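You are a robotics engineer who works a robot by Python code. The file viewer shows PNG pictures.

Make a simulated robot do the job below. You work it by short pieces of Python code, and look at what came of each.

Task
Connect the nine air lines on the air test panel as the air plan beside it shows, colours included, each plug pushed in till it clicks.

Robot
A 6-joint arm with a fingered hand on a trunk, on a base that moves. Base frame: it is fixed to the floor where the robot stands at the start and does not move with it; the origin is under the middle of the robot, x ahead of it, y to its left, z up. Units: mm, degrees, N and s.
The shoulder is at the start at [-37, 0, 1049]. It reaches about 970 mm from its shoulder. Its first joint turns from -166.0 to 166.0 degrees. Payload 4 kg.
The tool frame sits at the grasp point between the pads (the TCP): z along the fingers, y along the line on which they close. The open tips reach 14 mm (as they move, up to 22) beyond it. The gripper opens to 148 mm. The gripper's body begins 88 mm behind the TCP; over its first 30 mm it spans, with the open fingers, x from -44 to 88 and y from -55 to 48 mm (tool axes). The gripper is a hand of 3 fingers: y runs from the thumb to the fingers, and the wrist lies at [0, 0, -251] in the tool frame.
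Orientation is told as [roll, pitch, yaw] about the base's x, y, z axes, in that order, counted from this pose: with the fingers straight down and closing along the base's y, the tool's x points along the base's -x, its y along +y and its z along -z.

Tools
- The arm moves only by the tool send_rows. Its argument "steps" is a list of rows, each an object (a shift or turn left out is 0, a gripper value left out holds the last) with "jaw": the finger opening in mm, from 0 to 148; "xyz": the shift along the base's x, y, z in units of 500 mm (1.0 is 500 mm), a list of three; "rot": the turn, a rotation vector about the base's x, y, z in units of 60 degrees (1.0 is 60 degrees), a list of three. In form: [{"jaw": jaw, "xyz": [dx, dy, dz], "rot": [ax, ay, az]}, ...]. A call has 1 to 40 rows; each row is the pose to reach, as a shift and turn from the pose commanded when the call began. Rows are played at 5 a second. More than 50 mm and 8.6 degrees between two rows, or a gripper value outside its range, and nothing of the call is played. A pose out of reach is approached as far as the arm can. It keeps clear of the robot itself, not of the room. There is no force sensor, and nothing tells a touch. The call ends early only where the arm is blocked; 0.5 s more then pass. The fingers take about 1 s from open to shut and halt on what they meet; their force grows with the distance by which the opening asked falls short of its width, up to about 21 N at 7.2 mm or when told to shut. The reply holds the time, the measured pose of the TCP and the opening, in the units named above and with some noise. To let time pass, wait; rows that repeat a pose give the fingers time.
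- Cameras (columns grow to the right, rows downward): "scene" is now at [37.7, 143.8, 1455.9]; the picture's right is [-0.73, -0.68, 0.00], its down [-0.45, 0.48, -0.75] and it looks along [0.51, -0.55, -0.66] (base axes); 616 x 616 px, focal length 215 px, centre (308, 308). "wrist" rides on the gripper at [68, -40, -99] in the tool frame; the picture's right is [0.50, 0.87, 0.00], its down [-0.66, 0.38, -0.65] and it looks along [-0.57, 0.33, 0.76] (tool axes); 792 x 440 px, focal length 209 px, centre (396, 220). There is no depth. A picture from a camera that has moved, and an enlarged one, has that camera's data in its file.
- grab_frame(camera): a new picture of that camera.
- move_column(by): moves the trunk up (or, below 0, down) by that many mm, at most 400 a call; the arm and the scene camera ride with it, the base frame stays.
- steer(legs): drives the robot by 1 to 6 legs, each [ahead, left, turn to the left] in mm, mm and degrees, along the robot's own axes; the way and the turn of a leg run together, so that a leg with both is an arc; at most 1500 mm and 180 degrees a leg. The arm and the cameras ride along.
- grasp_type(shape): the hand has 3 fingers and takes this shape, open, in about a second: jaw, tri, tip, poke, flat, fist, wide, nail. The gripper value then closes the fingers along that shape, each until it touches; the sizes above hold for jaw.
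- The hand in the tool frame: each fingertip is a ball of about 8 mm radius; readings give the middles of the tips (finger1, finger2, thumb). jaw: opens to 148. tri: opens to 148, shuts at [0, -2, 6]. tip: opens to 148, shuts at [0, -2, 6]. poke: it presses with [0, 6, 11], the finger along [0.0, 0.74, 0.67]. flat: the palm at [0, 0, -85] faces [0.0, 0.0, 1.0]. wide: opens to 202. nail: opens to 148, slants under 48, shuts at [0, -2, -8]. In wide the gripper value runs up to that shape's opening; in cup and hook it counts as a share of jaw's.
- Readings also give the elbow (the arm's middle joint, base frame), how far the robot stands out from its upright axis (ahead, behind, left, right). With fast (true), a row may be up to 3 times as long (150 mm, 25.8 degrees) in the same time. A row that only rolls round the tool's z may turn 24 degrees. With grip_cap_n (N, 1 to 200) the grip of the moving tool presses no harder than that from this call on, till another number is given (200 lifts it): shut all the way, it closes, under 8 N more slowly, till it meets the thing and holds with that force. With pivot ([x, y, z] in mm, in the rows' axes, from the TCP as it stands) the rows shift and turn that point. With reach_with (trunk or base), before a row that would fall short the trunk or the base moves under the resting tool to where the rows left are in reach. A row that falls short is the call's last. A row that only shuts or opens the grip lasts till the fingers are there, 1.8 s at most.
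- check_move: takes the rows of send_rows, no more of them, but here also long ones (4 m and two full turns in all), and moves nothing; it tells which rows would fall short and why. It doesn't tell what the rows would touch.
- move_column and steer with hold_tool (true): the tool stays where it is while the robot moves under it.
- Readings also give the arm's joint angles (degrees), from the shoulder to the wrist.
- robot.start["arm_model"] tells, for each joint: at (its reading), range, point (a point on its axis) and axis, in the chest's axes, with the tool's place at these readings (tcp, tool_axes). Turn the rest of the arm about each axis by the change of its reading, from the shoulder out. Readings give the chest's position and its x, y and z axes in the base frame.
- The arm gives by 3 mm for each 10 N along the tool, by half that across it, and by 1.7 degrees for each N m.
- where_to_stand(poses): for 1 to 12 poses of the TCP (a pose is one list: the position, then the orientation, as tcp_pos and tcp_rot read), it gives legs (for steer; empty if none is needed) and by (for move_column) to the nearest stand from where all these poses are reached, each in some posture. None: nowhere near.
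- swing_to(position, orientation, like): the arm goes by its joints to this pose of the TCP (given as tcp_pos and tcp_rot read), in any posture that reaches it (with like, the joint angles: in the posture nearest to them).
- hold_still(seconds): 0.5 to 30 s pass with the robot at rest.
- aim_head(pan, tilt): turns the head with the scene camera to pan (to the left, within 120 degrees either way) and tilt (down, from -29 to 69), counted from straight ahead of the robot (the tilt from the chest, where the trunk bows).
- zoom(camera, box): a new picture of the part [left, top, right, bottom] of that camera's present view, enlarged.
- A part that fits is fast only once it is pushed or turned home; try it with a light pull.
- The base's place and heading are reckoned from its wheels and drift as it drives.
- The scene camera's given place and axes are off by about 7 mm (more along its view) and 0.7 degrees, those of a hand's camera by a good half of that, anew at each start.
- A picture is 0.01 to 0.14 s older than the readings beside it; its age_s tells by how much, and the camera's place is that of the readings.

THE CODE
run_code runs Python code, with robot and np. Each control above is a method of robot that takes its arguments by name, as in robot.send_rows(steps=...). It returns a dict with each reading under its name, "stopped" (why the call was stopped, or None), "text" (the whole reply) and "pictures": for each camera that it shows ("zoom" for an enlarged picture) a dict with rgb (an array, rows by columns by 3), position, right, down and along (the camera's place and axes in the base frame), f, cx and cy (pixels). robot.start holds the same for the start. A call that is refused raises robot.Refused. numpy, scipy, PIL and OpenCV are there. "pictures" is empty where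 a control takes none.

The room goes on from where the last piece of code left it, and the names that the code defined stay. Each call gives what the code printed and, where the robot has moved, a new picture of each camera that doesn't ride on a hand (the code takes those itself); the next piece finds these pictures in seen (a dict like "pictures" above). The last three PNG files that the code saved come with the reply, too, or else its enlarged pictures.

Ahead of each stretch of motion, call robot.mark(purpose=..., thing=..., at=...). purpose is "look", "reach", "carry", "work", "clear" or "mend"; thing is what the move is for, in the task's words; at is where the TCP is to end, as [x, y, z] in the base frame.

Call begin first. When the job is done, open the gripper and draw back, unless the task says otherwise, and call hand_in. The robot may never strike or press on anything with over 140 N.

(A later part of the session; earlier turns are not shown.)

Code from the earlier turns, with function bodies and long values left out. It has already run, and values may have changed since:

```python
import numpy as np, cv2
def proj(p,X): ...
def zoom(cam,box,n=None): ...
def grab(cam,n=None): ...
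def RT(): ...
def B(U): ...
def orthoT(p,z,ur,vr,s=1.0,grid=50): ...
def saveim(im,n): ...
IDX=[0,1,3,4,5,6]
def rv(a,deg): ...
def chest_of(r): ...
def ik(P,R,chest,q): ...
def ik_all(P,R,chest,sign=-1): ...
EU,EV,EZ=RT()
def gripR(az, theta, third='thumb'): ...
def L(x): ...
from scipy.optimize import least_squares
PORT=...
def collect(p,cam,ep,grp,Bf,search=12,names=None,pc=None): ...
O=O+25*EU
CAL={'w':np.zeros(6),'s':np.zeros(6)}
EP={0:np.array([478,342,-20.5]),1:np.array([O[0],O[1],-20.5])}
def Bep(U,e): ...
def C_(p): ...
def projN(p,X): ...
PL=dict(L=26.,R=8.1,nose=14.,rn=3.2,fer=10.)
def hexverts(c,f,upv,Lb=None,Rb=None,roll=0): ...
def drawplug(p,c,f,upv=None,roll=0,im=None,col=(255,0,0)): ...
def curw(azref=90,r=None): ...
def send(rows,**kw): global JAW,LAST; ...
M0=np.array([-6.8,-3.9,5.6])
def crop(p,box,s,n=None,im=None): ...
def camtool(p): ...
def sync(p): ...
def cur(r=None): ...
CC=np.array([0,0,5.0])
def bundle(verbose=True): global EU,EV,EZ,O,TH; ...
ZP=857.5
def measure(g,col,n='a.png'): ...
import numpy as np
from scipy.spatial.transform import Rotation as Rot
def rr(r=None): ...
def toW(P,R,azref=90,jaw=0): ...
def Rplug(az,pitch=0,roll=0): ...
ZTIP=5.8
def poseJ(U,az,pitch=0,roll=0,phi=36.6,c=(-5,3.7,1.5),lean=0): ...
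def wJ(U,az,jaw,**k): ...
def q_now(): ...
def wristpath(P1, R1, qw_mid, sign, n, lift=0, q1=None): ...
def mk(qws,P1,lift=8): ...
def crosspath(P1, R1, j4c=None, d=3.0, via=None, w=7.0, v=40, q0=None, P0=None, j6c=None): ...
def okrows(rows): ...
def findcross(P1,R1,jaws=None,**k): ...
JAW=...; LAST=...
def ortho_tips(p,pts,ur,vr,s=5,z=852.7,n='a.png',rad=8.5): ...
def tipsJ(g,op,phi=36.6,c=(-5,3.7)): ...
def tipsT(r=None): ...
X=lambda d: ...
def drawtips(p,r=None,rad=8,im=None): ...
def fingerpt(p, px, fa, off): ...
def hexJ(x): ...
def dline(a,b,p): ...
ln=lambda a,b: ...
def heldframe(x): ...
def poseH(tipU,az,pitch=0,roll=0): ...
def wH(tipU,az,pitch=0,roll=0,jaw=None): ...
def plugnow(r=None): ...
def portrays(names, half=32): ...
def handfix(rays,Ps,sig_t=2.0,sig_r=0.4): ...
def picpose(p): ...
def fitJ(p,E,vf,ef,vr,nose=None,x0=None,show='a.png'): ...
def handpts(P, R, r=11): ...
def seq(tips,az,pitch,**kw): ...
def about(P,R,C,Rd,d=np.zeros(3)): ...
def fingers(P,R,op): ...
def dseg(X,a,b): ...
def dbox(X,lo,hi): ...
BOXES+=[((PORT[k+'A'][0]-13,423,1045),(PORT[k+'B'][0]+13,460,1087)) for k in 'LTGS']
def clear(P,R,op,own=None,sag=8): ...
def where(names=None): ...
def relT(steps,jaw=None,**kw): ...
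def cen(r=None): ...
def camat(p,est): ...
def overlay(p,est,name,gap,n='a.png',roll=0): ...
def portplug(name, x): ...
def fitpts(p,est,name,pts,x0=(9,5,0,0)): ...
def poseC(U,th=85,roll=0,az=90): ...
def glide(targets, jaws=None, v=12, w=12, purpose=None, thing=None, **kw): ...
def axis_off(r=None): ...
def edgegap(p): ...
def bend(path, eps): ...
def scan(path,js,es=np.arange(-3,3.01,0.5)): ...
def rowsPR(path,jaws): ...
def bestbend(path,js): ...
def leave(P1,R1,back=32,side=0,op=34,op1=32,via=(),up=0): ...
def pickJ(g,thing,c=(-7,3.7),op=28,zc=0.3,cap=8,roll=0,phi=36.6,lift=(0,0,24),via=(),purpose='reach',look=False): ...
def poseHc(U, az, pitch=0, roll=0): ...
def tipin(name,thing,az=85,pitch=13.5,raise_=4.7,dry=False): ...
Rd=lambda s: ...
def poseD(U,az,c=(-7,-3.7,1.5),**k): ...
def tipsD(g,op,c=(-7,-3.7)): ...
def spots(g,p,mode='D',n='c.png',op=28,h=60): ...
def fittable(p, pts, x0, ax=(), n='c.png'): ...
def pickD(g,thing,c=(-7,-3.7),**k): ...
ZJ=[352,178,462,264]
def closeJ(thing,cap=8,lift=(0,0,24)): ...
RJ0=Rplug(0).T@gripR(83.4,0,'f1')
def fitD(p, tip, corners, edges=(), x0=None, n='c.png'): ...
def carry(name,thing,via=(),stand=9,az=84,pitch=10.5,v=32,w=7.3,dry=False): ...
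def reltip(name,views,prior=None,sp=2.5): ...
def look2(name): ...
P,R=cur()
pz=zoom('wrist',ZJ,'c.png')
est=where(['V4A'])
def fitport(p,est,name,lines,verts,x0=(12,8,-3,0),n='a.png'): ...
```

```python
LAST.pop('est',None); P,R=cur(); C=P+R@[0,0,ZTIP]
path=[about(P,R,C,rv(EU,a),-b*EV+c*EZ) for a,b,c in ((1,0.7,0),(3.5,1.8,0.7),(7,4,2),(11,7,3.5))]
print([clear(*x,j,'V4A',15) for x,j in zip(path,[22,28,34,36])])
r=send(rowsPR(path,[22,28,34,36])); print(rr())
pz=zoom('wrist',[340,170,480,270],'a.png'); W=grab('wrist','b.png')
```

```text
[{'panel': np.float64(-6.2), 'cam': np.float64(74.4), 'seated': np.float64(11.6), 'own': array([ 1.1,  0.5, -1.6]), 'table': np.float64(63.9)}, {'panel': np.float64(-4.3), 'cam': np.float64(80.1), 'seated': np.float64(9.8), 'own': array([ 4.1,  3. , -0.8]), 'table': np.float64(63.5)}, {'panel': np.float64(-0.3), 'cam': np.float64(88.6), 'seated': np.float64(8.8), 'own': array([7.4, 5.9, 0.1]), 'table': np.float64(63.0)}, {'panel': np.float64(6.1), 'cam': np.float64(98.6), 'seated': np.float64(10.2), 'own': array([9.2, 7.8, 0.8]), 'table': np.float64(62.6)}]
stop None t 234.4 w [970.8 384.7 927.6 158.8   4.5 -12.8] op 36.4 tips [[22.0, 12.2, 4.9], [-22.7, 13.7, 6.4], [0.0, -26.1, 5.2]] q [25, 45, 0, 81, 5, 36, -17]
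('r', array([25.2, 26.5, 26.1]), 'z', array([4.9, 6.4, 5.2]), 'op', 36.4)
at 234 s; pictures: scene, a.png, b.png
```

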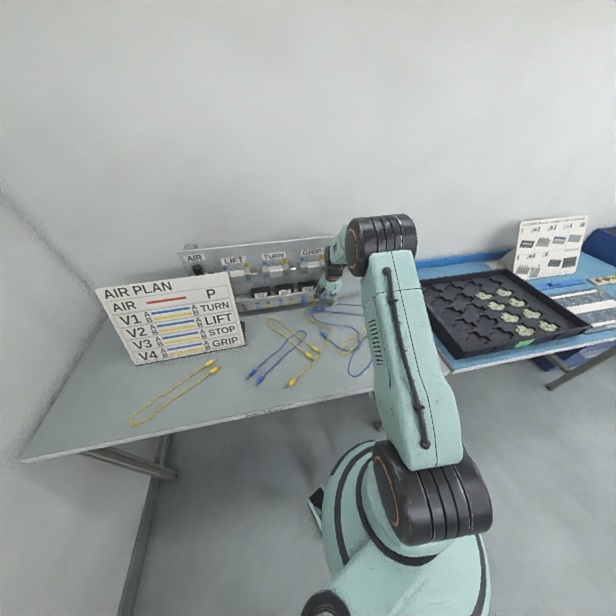

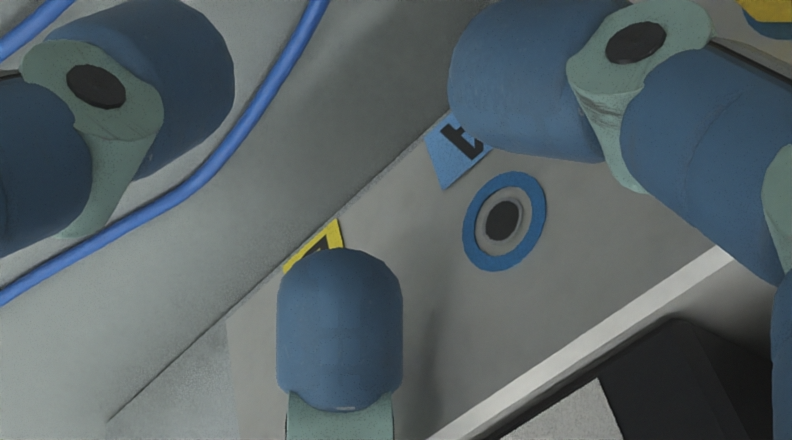

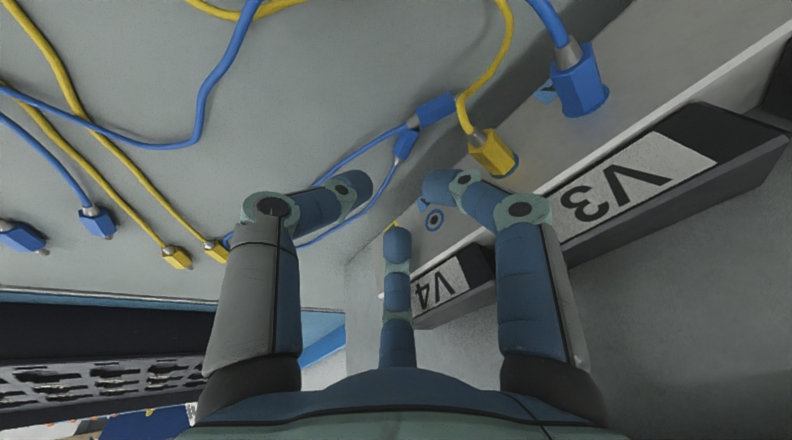

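```python
S=grab('scene'); c=proj(C_(S),B([1000,340,853])); p2=zoom('scene',[c[0]-45,c[1]-45,c[0]+45,c[1]+45],'b.png')
saveim(orthoT(C_(p2),853,(820,1260),(180,460),2.2,grid=20),'a.png')
saveim(orthoT(C_(W),853,(820,1260),(180,460),2.2,grid=20),'c.png')
```

```text
at 234 s; pictures: b.png, a.png, c.png
```

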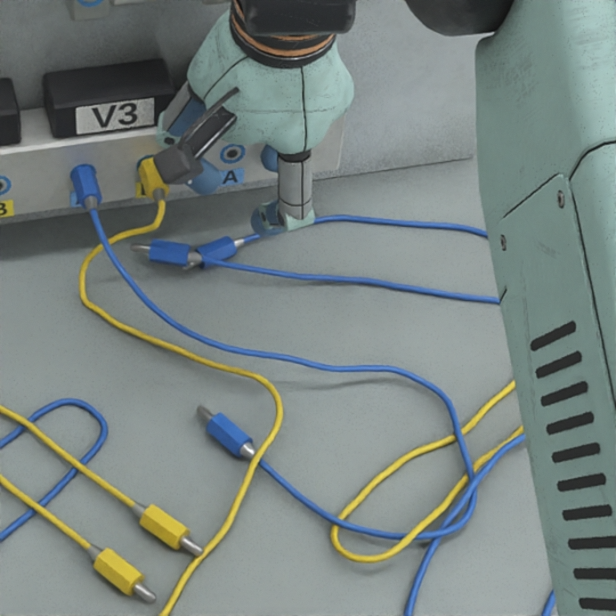

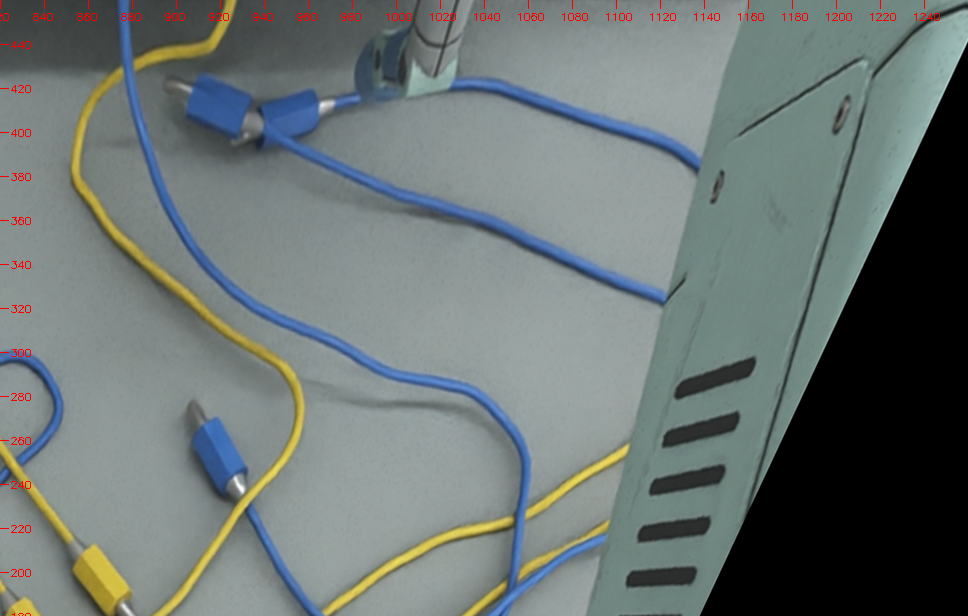

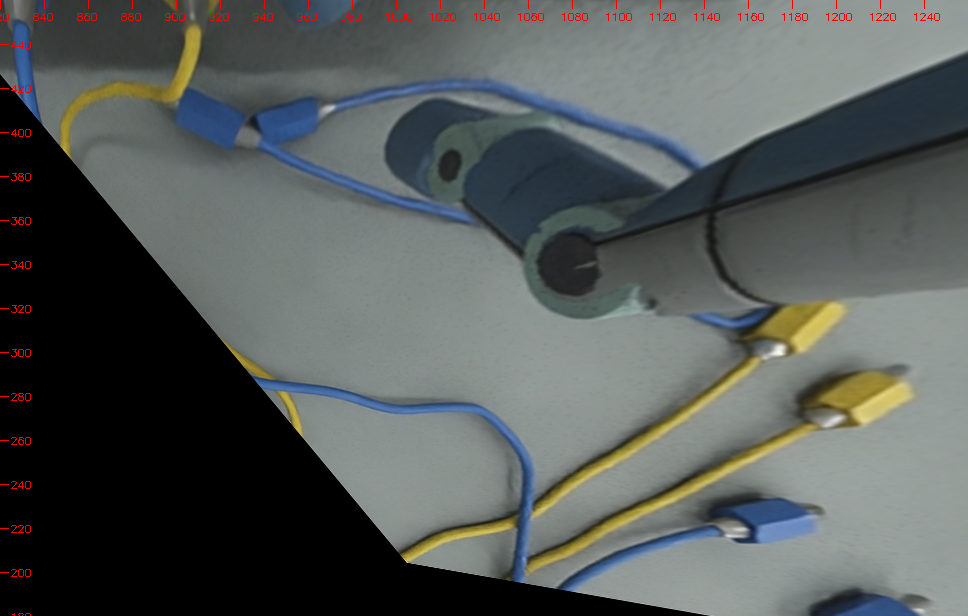

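```python
import inspect
names=[k for k,v in globals().items() if callable(v) and getattr(v,'__module__',None) in (None,'__main__',__name__) and hasattr(v,'__code__')]
S=grab('scene'); Wd=grab('wrist')
crop(S,(0,0,616,616),1.6,'a.png'); crop(Wd,(0,0,792,440),1.6,'b.png')
print(LAST['text'])
```

```text
t: 234.4
tcp_pos: [502.6, -705.7, 933.6]
tcp_rot: [13.3, -2.5, -101.6]
opening: 36.4
shape: jaw
fingertips: [[22.0, 12.2, 4.9], [-22.7, 13.7, 6.4], [0.0, -26.1, 5.2]]
joint angles: [24.8, 44.7, 0.0, 81.3, 4.7, 35.9, -16.8]
elbow: [189.9, -555.1, 1372.7]
joints allow a turn about the tool's z of: [190.0, -150.0]
trunk travel left (down, up): [-305.0, 11.0]
robot x, y, heading: [-81.1, -433.3, -0.2]
stands out: [626.0, 260.0, 361.0, 333.0]
chest position: [-121.9, -433.5, 1159.9]
chest axes: [[0.996, -0.0036, -0.0895], [0.0036, 1.0, -0.0001], [0.0895, -0.0003, 0.996]]
head pan, tilt: [-32.1, 44.9]
at 234 s; pictures: a.png, b.png
```

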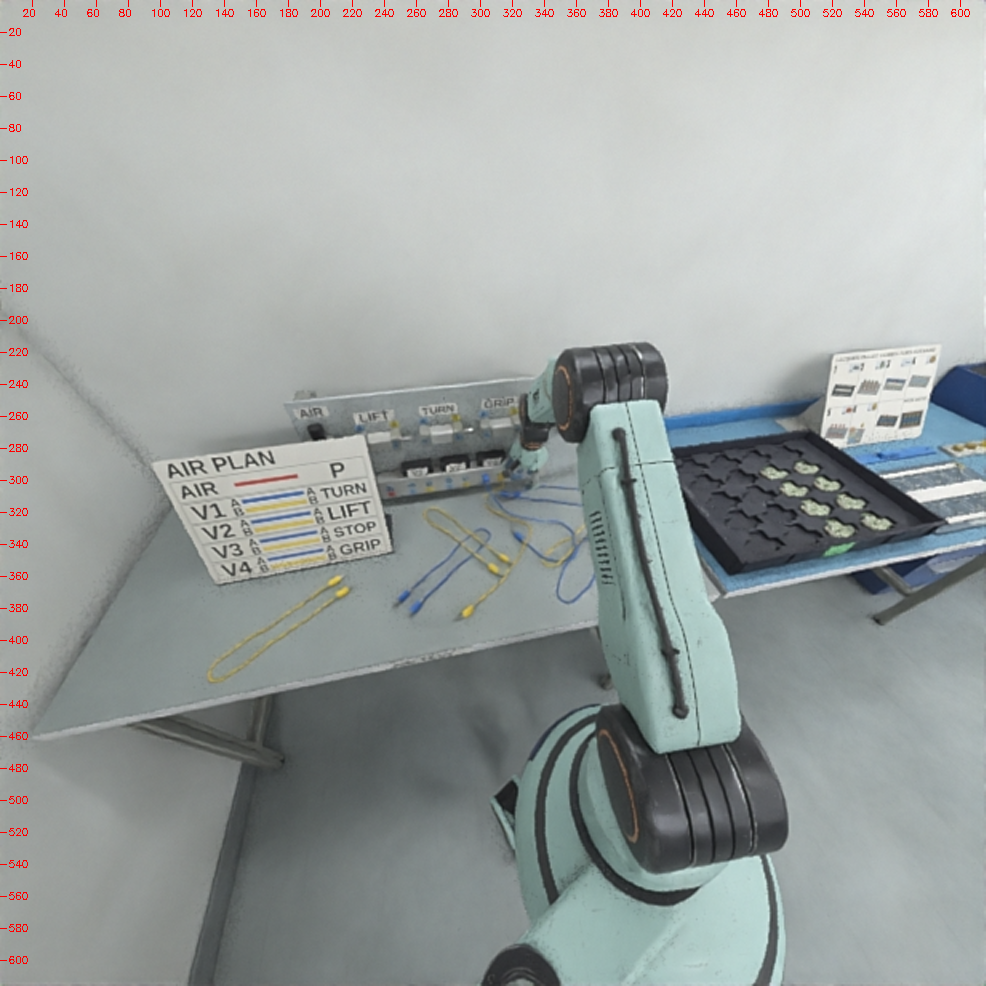

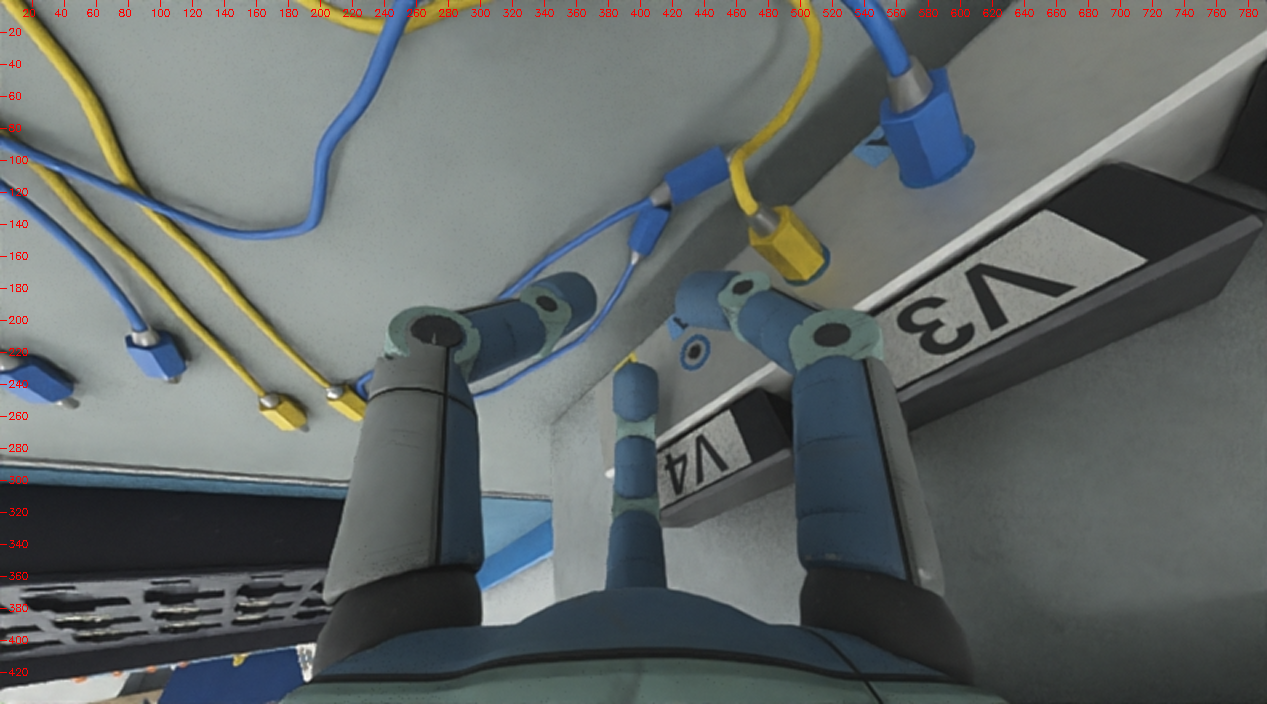

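```python
im=orthoT(C_(Wd),852,(800,1330),(60,470),2.2,grid=50); saveim(im,'a.png')
c=proj(C_(S),B([950,220,850])); p=zoom('scene',[c[0]-75,c[1]-75,c[0]+75,c[1]+75])
im=orthoT(C_(p),852,(560,1330),(0,470),1.6,grid=50); saveim(im,'b.png')
print(BOXES); print(PL, ZTIP, CC, M0, IDX)
print(robot.start['arm_model'])
```

```text
[((575, 423.5, 904), (1040, 460, 954)), ((648.0, 427, 954), (723.0, 460, 990)), ((747.6, 427, 954), (822.6, 460, 990)), ((847.2, 427, 954), (922.2, 460, 990)), ((946.8, 427, 954), (1021.8, 460, 990)), ((435, 459, 850), (1155, 470, 1180)), ((np.float64(558.0554008768971), 423, 1045), (np.float64(663.651324116861), 460, 1087)), ((np.float64(707.370801548883), 423, 1045), (np.float64(813.1206400818219), 460, 1087)), ((np.float64(856.8403116794117), 423, 1045), (np.float64(962.540967260551), 460, 1087)), ((np.float64(1006.2893612023512), 423, 1045), (np.float64(1111.9801551740295), 460, 1087))]
{'L': 25.0, 'R': 7.8, 'nose': 14.0, 'rn': 3.2, 'fer': 10.0} 5.8 [0. 0. 5.] [-6.8 -3.9  5.6] [0, 1, 3, 4, 5, 6]
{'at': [81.53, -6.18, 0.0, 89.55, 10.21, 95.02, -170.5], 'range': [[-164.0, 164.0], [-84.0, 118.0], [0.0, 0.0], [2.0, 147.0], [-164.0, 164.0], [-115.0, 115.0], [-172.0, 172.0]], 'point': [[30.0, 0.0, -167.5], [30.0, 0.0, 0.0], [28.2, 12.0, 111.7], [29.6, 2.5, 376.3], [45.2, -101.8, 426.9], [79.5, -332.7, 454.0], [92.0, -332.7, 385.1]], 'axis': [[0.0, 0.0, -1.0], [0.9891, 0.1472, 0.0], [0.0, 0.0, 0.0], [0.9891, 0.1472, 0.0], [0.1462, -0.9825, 0.1155], [0.9704, 0.1651, 0.1761], [0.1786, -0.0001, -0.9839]], 'slides': [False, False, False, False, False, False, False], 'tcp': [124.3, -332.7, 207.4], 'tool_axes': [[-0.9839, -0.0002, -0.1786], [-0.0001, 1.0, -0.0001], [0.1786, -0.0001, -0.9839]]}
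at 234 s; pictures: a.png, b.png
```

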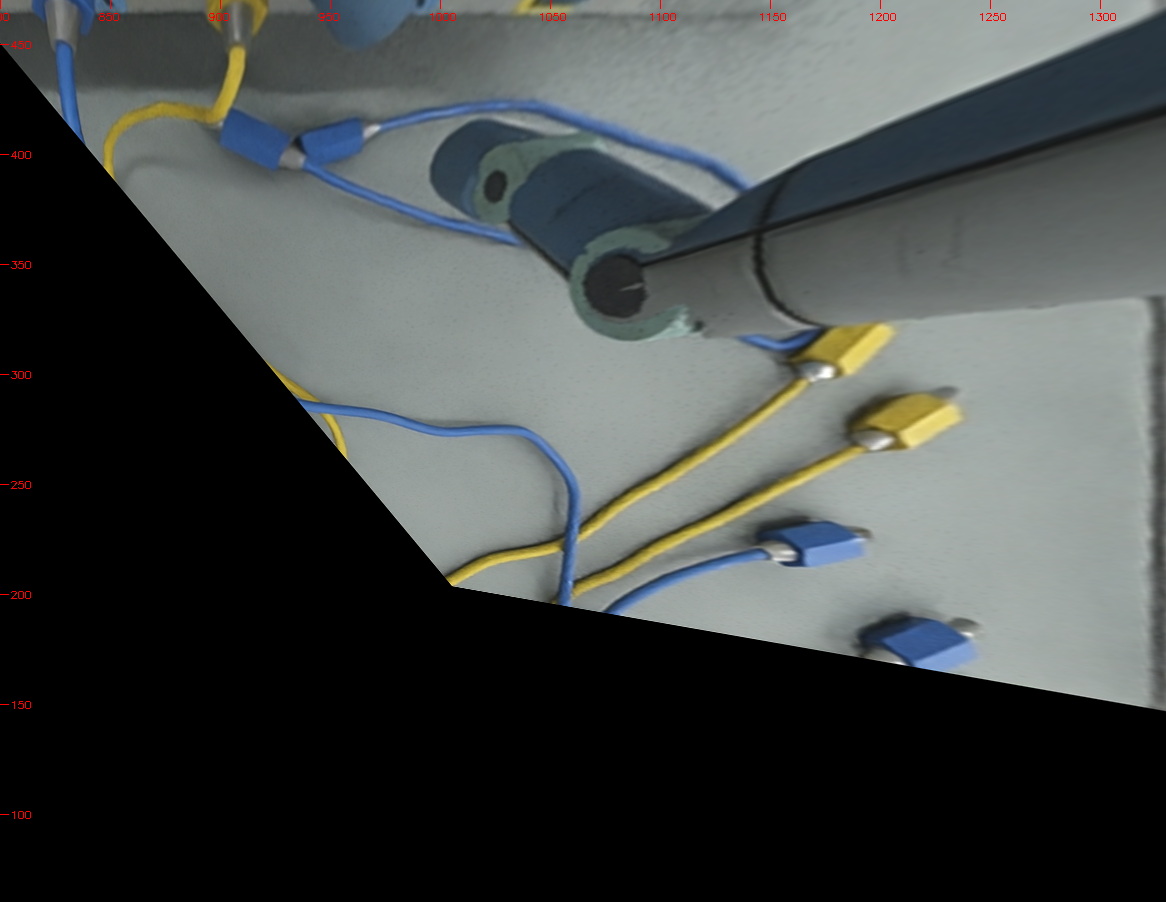

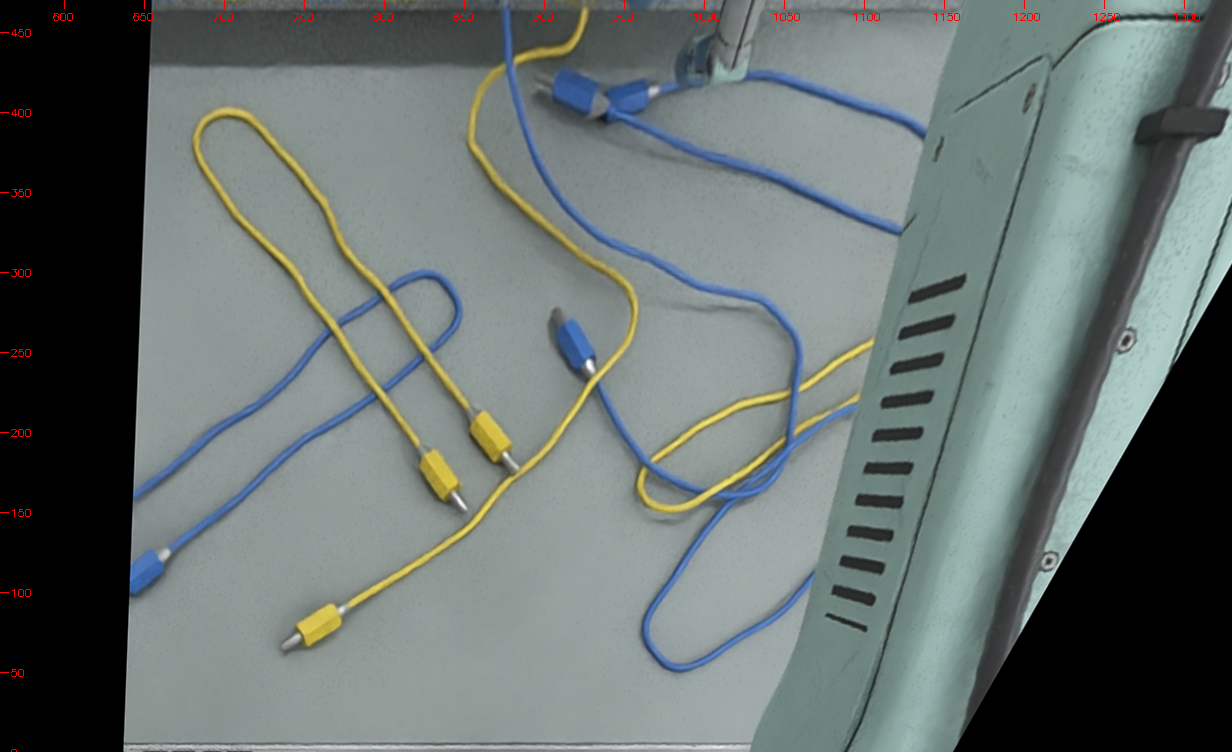

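```python
CFG={'A':(36.6,3.7),'B':(156.6,3.7),'D':(83.4,-3.7)}
def setcfg(k):
    global RJ0,PHI,CY,CFGK
    CFGK=k; PHI,CY=CFG[k]; RJ0=Rplug(0).T@gripR(PHI,0,'f1')
def poseG(g,zc,cx=-7,**k): return poseJ([g[0],g[1],ZP],g[2],phi=PHI,c=(cx,CY,zc),**k)
def qpath(path):
    q=q_now(); ch=chest_of(LAST); Q=[]
    for x in path: q,ok=ik(x[0],x[1],ch,q); Q.append(q if ok else q*np.nan)
    return np.array(Q)
def report(path,jj):
    cl=[clear(x[0],x[1],j) for x,j in zip(path,np.broadcast_to(jj,len(path)))]; Q=qpath(path)
    print(len(path),'rows',{k:float(min(c[k] for c in cl)) for k in ('panel','cam','seated','table')},'q',Q.min(0).round(0),Q.max(0).round(0),'end',Q[-1].round(0))
setcfg('B')
LAST.pop('est',None)
g=np.array([1207,180,35.])
P0,R0=cur()
T_=[(P0-EV*45+EU*12+EZ*12,R0),poseG([1120,260,50],95),poseG(g,50)]
path,jj=glide(T_,[34,30,28],v=40,w=7.5,dry=True); report(path,jj); rows=rowsPR(path,jj); print(okrows(rows))
for az,pitch in ((90,10),(96,10),(96,8),(100,8),(96,12)):
    P,R=poseJ(PORT['V4A']-RT()@Rplug(az,pitch)[:,0]*(27-7),az,pitch,phi=PHI,c=(-7,CY,1.5)); print(az,pitch,clear(P,R,8),ik_all(P,R,chest_of(LAST),1).round(0))
```

```text
13 rows {'panel': 24.1, 'cam': 114.5, 'seated': 24.4, 'table': 49.2} q [ 25.  35.  87.   5.  31. -83.] [ 53.  41.  99.   9.  48. -18.] end [ 53.  39.  99.   6.  39. -79.]
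True
90 10 {'panel': np.float64(-4.5), 'cam': np.float64(96.4), 'seated': np.float64(22.4), 'own': None, 'table': np.float64(62.7)} [  24.   48.   75.    4.   43. -103.]
96 10 {'panel': np.float64(-2.1), 'cam': np.float64(91.5), 'seated': np.float64(23.3), 'own': None, 'table': np.float64(62.7)} [  25.   48.   75.    6.   43. -111.]
96 8 {'panel': np.float64(-3.0), 'cam': np.float64(87.5), 'seated': np.float64(23.4), 'own': None, 'table': np.float64(64.0)} [  25.   49.   72.    5.   47. -110.]
100 8 {'panel': np.float64(-1.4), 'cam': np.float64(83.6), 'seated': np.float64(24.0), 'own': None, 'table': np.float64(64.0)} [  25.   49.   72.    6.   47. -115.]
96 12 {'panel': np.float64(-1.1), 'cam': np.float64(95.5), 'seated': np.float64(23.2), 'own': None, 'table': np.float64(61.4)} [  25.   47.   77.    7.   40. -112.]
at 234 s; pictures: scene
```

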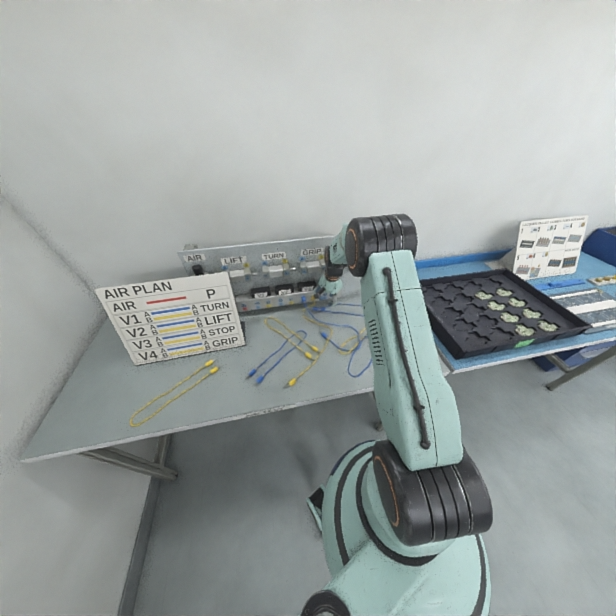

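```python
robot.mark(purpose='reach',thing='blue air line, plug for V4 A',at=L(poseG(g,0.3)[0]))
send(rows)
g,p=measure(g,'b','a.png'); Wd=grab('wrist','b.png')
```

```text
stop None t 237.5 w [1205.5  179.4  905.3  192.     0.2   -0.3] op 27.8 tips [[19.2, 10.4, 5.4], [-19.3, 11.2, 6.3], [0.1, -21.6, 5.8]] q [53, 39, 0, 99, 7, 39, -80]
plug [1205.6  182.2   23.9  857.5] 0.33
at 237 s; pictures: scene, a.png, b.png
```

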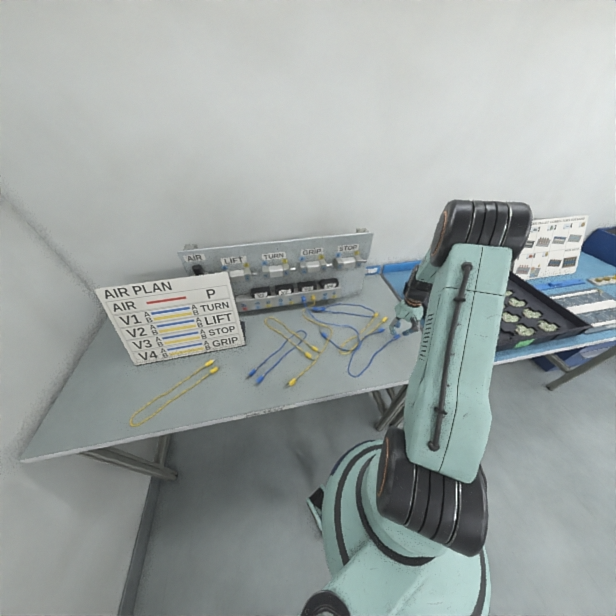

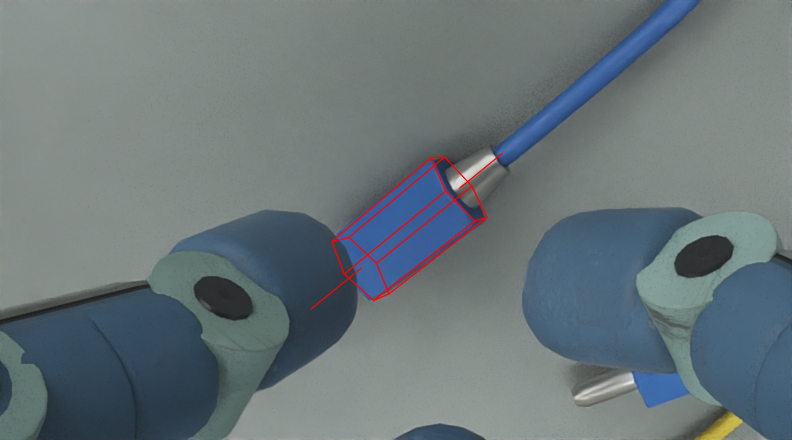

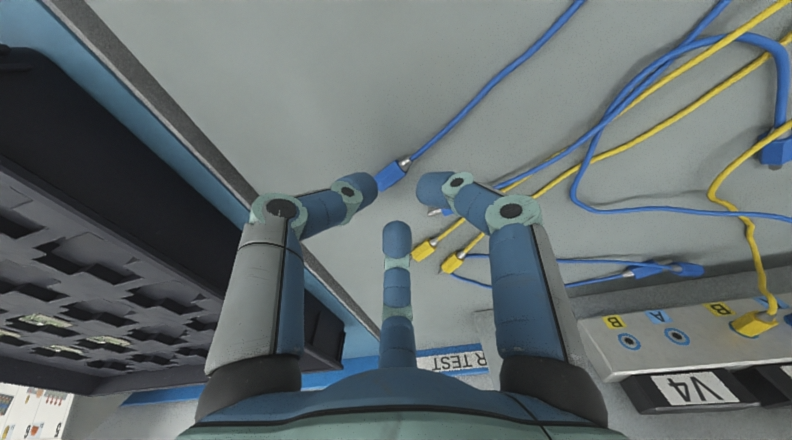

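```python
TH='blue air line, plug for V4 A'
def descendG(g,thing,op=28,zc=0.3,cx=-7,via=(),purpose='reach'):
    T_=list(via)+[poseG(g,20,cx),poseG(g,zc,cx)]
    path,jj=glide(T_,[JAW]*len(via)+[op,op],v=17,w=7.5,dry=True); report(path,jj)
    robot.mark(purpose=purpose,thing=thing,at=L(T_[-1][0]))
    send(rowsPR(path,jj)); print(rr(),tipsT()[:,2].round(1))
descendG(g,TH)
p0=zoom('wrist',ZJ,'b.png')
r=send([dict(jaw=5),dict(jaw=5,xyz=X(-EZ*0.5))],grip_cap_n=3); print(rr(),tipsT()[:,2].round(1))
r=send([dict(jaw=5,xyz=X(-EZ*1.5))]); print(rr(),tipsT()[:,2].round(1))
p1=zoom('wrist',ZJ,'c.png')
```

```text
Traceback (most recent call last):
  File "code183", line 6, in poseG
    def poseG(g,zc,cx=-7,**k): return poseJ([g[0],g[1],ZP],g[2],phi=PHI,c=(cx,CY,zc),**k)
                                      ~~~~~^^^^^^^^^^^^^^^^^^^^^^^^^^^^^^^^^^^^^^^^^^^^^^
  File "code108", line 10, in poseJ
    return B(U)+Rp@np.array(c,float)-R@np.array([0,0,ZTIP]),R
           ~^^^
  File "code7", line 7, in B
    def B(U): return RT().T@np.array(U,float)+O
                     ~~^^
  File "code7", line 5, in RT
    return np.array([[np.sin(TH),-np.cos(TH),0],[np.cos(TH),np.sin(TH),0],[0,0,1]])
                      ~~~~~~^^^^
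TypeError: ufunc 'sin' not supported for the input types, and the inputs could not be safely coerced to any supported types according to the casting rule ''safe''
at 237 s; pictures: none, as the robot has not moved
```

```python
print(EU,EV,EP if 'EP' in globals() else None, CAL, O)
TH=float(np.arctan2(EV[1],EV[0])); print(np.degrees(TH))
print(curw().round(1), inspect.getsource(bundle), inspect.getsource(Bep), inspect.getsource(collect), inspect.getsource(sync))
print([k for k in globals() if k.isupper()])
```

```text
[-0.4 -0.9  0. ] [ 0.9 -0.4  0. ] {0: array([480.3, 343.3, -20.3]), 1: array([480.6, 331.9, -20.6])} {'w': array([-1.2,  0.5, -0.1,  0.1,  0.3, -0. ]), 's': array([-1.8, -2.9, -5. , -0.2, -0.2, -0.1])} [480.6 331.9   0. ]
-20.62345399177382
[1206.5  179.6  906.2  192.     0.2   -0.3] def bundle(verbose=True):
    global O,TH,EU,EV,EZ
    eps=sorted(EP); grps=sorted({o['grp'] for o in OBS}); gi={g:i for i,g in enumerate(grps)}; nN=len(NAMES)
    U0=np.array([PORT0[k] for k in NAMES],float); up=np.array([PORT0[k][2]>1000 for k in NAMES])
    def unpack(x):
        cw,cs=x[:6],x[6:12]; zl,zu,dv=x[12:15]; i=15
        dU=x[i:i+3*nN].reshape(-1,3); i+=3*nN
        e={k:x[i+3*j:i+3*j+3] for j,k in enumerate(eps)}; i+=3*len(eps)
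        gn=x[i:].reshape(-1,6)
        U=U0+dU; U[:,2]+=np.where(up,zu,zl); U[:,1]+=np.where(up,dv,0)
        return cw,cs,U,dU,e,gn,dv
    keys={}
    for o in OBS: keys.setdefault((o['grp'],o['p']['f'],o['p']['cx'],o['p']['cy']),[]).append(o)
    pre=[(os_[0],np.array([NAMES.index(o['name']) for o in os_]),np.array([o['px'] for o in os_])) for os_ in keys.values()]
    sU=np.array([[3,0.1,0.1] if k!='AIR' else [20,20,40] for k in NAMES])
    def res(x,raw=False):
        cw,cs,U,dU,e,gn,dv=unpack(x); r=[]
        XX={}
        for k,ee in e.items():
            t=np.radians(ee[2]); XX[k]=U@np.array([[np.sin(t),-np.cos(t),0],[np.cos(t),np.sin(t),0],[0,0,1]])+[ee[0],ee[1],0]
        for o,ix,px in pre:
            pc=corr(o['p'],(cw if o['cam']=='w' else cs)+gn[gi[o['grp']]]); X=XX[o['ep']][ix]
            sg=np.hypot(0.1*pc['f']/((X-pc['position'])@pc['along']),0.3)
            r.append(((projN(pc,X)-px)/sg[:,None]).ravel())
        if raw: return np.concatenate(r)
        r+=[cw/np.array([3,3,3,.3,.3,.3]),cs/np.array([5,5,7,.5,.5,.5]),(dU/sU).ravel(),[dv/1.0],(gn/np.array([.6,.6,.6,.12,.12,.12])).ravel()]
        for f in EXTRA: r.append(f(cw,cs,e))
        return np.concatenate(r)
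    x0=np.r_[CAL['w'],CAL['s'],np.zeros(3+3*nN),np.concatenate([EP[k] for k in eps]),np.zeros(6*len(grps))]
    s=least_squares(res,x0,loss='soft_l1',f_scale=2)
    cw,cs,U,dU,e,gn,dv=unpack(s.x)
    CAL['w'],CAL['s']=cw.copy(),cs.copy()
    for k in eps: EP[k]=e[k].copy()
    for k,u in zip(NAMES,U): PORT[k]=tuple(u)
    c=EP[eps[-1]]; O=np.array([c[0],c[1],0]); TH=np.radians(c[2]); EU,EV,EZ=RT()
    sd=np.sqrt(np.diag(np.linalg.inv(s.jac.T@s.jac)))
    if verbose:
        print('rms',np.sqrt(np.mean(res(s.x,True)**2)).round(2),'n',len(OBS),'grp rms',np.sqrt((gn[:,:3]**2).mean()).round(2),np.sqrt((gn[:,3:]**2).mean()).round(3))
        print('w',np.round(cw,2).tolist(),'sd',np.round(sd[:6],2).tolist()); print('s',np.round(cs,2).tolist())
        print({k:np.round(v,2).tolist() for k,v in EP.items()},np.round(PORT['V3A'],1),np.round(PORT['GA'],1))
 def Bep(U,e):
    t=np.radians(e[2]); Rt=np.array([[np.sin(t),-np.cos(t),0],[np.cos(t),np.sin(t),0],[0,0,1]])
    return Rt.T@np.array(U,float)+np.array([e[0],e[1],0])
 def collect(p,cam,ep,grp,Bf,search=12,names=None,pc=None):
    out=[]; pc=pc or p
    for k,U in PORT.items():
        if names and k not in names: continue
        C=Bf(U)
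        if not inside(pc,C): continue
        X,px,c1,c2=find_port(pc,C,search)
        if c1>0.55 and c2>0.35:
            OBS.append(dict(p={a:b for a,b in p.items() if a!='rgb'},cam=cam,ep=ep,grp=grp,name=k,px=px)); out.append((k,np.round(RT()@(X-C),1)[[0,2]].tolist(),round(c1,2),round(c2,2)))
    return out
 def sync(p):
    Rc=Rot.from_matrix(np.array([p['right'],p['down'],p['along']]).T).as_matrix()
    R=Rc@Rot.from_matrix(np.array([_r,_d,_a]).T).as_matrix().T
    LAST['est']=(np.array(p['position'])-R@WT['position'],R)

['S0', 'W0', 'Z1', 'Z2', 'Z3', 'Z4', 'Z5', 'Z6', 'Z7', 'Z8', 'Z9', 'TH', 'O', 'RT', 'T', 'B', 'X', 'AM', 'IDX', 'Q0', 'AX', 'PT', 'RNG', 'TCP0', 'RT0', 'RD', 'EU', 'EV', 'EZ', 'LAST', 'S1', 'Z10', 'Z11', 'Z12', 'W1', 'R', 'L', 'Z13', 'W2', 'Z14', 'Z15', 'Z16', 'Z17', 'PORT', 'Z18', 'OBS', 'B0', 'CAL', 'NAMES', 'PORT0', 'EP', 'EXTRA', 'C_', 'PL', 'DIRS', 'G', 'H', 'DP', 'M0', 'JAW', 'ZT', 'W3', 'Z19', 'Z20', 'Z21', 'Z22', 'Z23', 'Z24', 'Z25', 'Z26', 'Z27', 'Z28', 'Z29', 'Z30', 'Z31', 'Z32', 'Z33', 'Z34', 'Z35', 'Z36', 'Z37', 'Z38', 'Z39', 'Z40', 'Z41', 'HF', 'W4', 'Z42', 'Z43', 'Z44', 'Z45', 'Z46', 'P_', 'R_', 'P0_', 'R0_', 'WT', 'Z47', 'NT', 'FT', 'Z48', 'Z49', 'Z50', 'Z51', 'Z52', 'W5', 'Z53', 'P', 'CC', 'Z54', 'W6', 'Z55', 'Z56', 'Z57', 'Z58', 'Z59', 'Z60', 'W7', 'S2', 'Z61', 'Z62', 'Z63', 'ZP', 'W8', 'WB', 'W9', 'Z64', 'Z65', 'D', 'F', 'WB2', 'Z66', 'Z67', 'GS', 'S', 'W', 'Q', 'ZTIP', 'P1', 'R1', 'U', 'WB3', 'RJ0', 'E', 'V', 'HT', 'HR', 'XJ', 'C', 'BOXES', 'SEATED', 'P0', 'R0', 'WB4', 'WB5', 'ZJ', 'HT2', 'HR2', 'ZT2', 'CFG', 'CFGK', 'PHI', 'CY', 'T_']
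at 237 s; pictures: none, as the robot has not moved
```

```python
print(TH-np.radians(EP[1][2]))
thing='blue air line, plug for V4 A'
descendG(g,thing)
p0=zoom('wrist',ZJ,'b.png')
r=send([dict(jaw=5),dict(jaw=5,xyz=X(-EZ*0.5))],grip_cap_n=3); print(rr(),tipsT()[:,2].round(1))
r=send([dict(jaw=5,xyz=X(-EZ*1.5))]); print(rr(),tipsT()[:,2].round(1))
p1=zoom('wrist',ZJ,'c.png')
```

```text
-5.551115123125783e-17
5 rows {'panel': 225.3, 'cam': 303.3, 'seated': 99.0, 'table': -0.5} q [ 52.  40.  98.   7.  34. -76.] [ 53.  45.  99.   7.  38. -68.] end [ 52.  45.  98.   7.  34. -68.]
stop None t 238.8 w [1205.6  184.   859.4  180.3   -0.1    0.2] op 27.8 tips [[19.2, 10.4, 5.4], [-19.3, 11.2, 6.3], [0.1, -21.6, 5.8]] q [52, 45, 0, 98, 7, 34, -67]
('r', array([21.8, 22.3, 21.6]), 'z', array([5.4, 6.3, 5.8]), 'op', 27.8) [859.6 858.7 859.3]
stop None t 239.7 w [1205.6  184.2  859.7  180.3   -0.2    0.1] op 21.2 tips [[14.2, 8.4, 4.9], [-13.8, 7.8, 5.4], [-0.2, -18.5, 5.3]] q [52, 45, 0, 98, 7, 34, -67]
('r', array([16.5, 15.9, 18.5]), 'z', array([4.9, 5.4, 5.3]), 'op', 21.2) [860.3 859.9 860.1]
stop None t 240.1 w [1205.5  183.7  859.1  180.4   -0.2   -0. ] op 20.8 tips [[13.3, 8.3, 4.8], [-13.8, 8.8, 5.0], [0.1, -17.9, 4.5]] q [52, 45, 0, 98, 7, 34, -68]
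('r', array([15.7, 16.4, 17.9]), 'z', array([4.8, 5. , 4.5]), 'op', 20.8) [859.8 859.7 860.2]
at 240 s; pictures: scene, b.png, c.png
```

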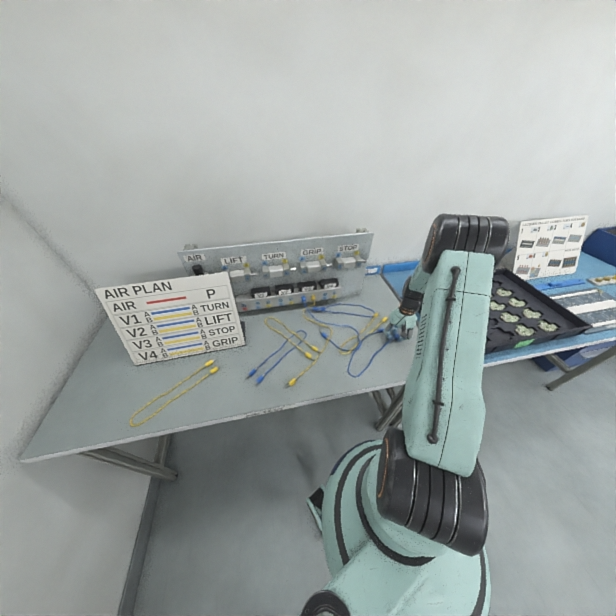

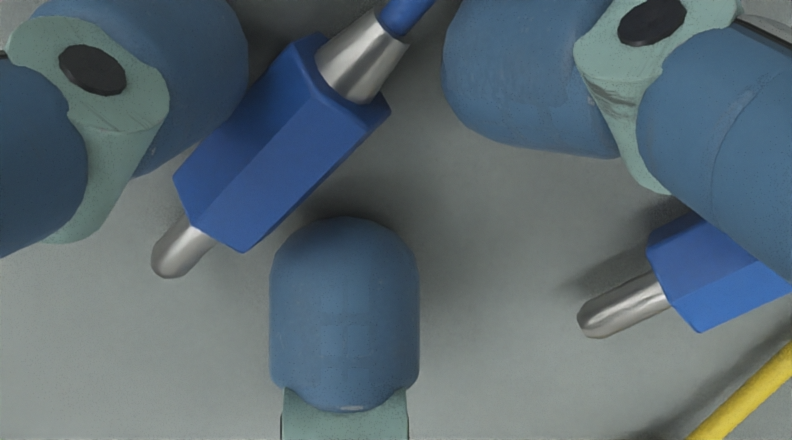

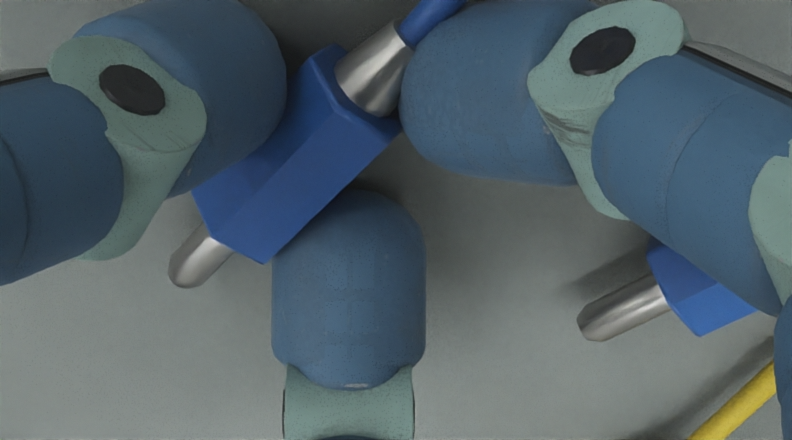

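```python
LAST.pop('est',None)
robot.mark(purpose='carry',thing=thing,at=L(cur()[0]+EZ*26))
r=send([dict(jaw=5)]+[dict(jaw=5,xyz=X(EZ*z)) for z in (2,6,14,23,29)],grip_cap_n=5); print(rr(),tipsT()[:,2].round(1))
p2=zoom('wrist',ZJ,'b.png')
crop(p1,(140,0,460,310),3,'a.png'); crop(p2,(140,0,460,310),3,'c.png')
```

```text
stop None t 241.7 w [1206.   183.1  887.8  180.4   -0.1    0. ] op 18.6 tips [[10.8, 7.2, 4.2], [-10.2, 7.2, 3.9], [0.1, -15.5, 4.8]] q [52, 42, 0, 98, 6, 37, -67]
('r', array([13. , 12.5, 15.5]), 'z', array([4.2, 3.9, 4.8]), 'op', 18.6) [889.2 889.5 888.6]
at 242 s; pictures: scene, b.png, a.png, c.png
```

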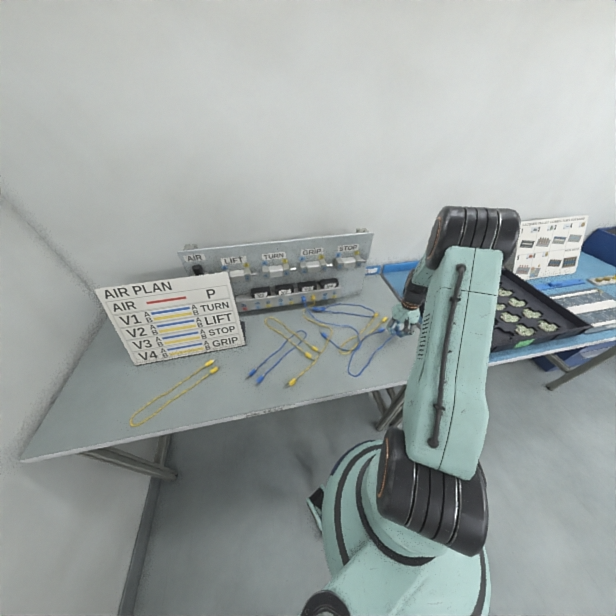

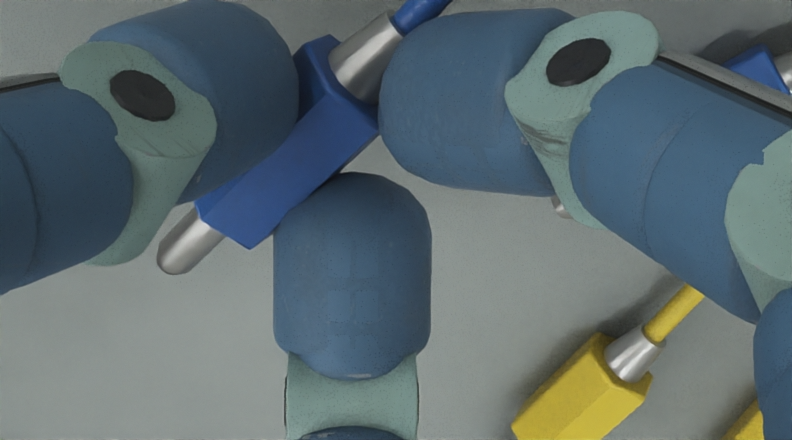

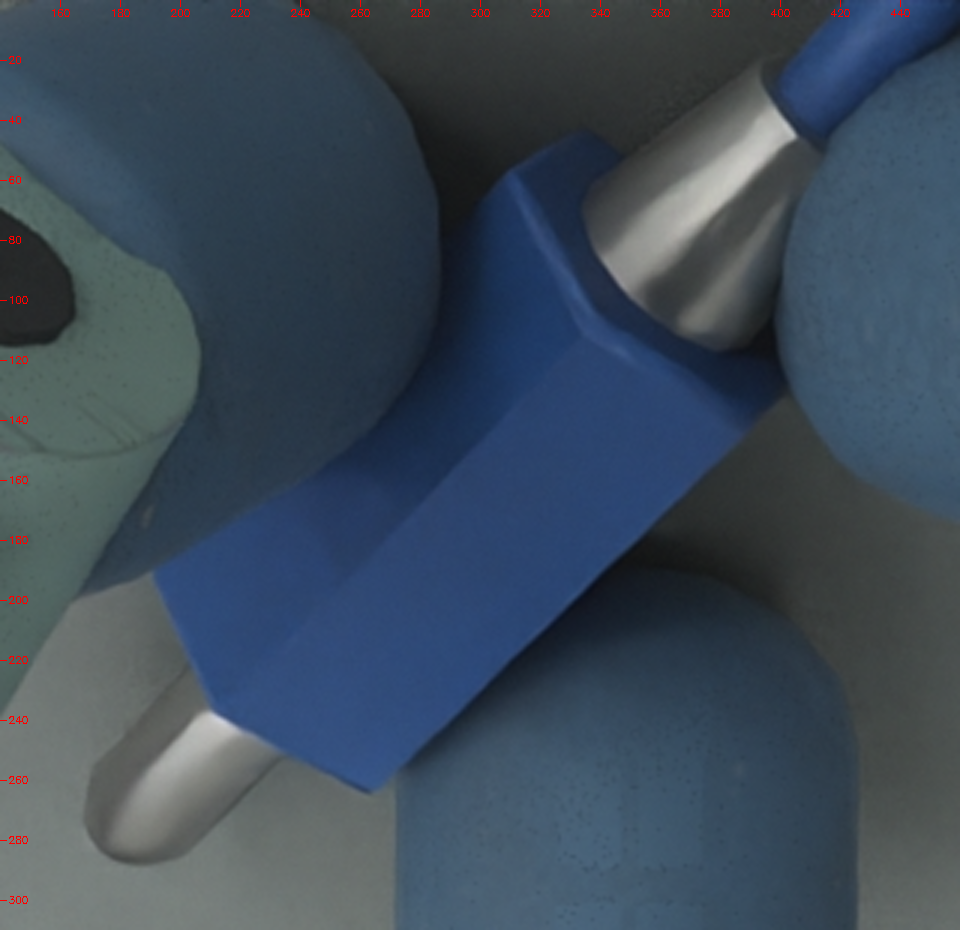

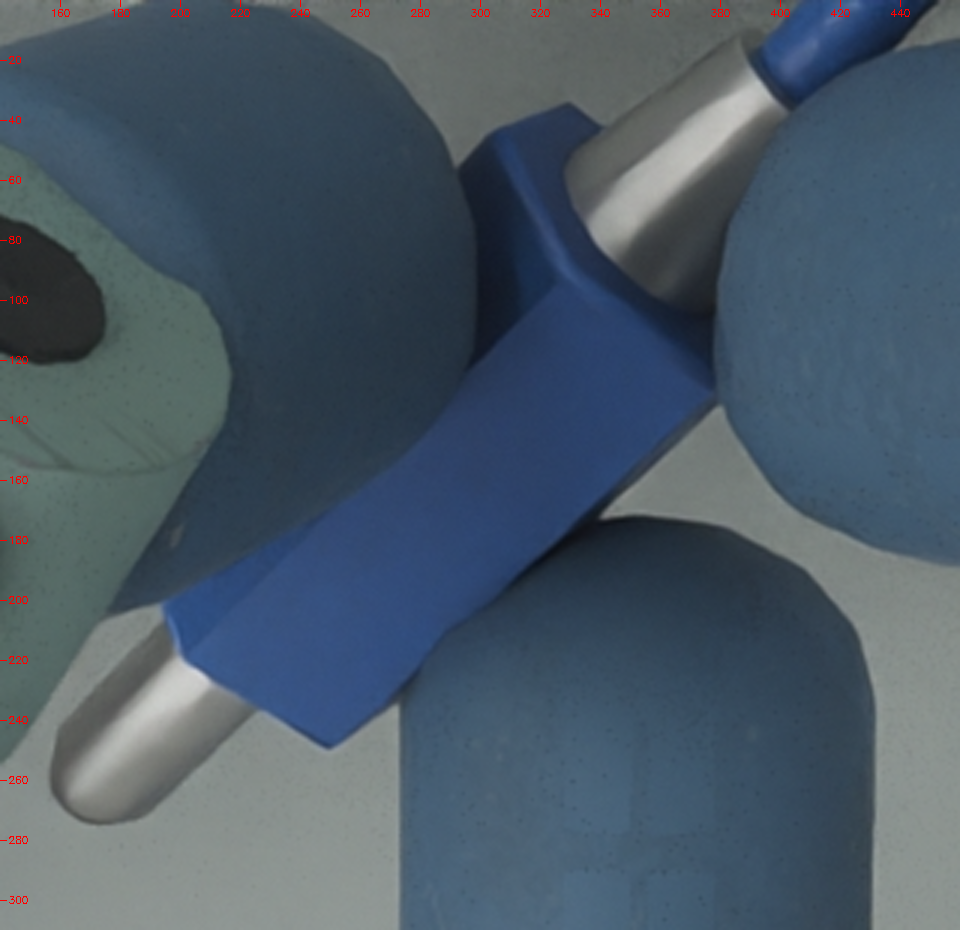

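```python
def fitG(p,tip,corners,edges=(),x0=None,n='c.png',pz=(-1.0,1.2),py=None,pp=(0,4)):
    q=camtool(p); sc=q['f']/1003; corners=np.array(corners,float).reshape(-1,2); sg=np.sign(CY)
    py=py or (-sg*2.7,1.2)
    def res(x):
        Vt=hexJ(x); V=projN(q,Vt); f=(Vt[12]-Vt[13])/51; r=list(proj(q,Vt[12]-3.5*f)-tip)
        for c in corners: D=V[:12]-c; r+=list(D[np.linalg.norm(D,axis=1).argmin()])
        for e in edges: d=np.array([dline(V[k],V[6+k],e) for k in range(6)]); r.append(d[np.abs(d).argmin()])
        return np.r_[np.array(r)/sc/1.3,(x[1]-py[0])/py[1],(x[2]-pz[0])/pz[1],x[3]/5,(x[4]-pp[0])/pp[1],x[5]/20]
    s=min((least_squares(res,[5,-sg*2.8,-1,0,0,ro] if x0 is None else x0,loss='soft_l1',f_scale=2) for ro in (0,-12,12)),key=lambda s:s.cost)
    tp=s.x[:3]+Rot.from_euler('ZYX',[s.x[3],-s.x[4],0],degrees=True).as_matrix()@[28,0,0]
    print('in hand',s.x,'tip',tp,'cost',round(s.cost,1))
    im=p['rgb'].copy(); V=projN(q,hexJ(s.x)); ln=lambda a,b:cv2.line(im,tuple(np.round(a).astype(int).tolist()),tuple(np.round(b).astype(int).tolist()),(255,0,0),1,cv2.LINE_AA)
    for i in range(6): ln(V[i],V[(i+1)%6]); ln(V[6+i],V[6+(i+1)%6]); ln(V[i],V[6+i])
    ln(V[12],V[13]); crop(p,(140,0,460,310),3,n,im=im); return s.x
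x1=fitG(p1,(187,269),[(211,235),(264,264),(191,190),(311,57),(336,44),(336,112),(388,142)],n='a.png')
x2=fitG(p2,(176,256),[(201,221),(250,249),(305,45),(330,34),(329,91),(378,130)],n='c.png')
```

```text
in hand [ 6.  -2.7 -1.2 -1.9 -0.4 -1. ] tip [34.  -3.6 -1.4] cost 6.5
in hand [ 6.5 -3.7 -3.5 -3.7  0.8  1.5] tip [34.5 -5.5 -3.1] cost 5.1
at 242 s; pictures: a.png, c.png
```

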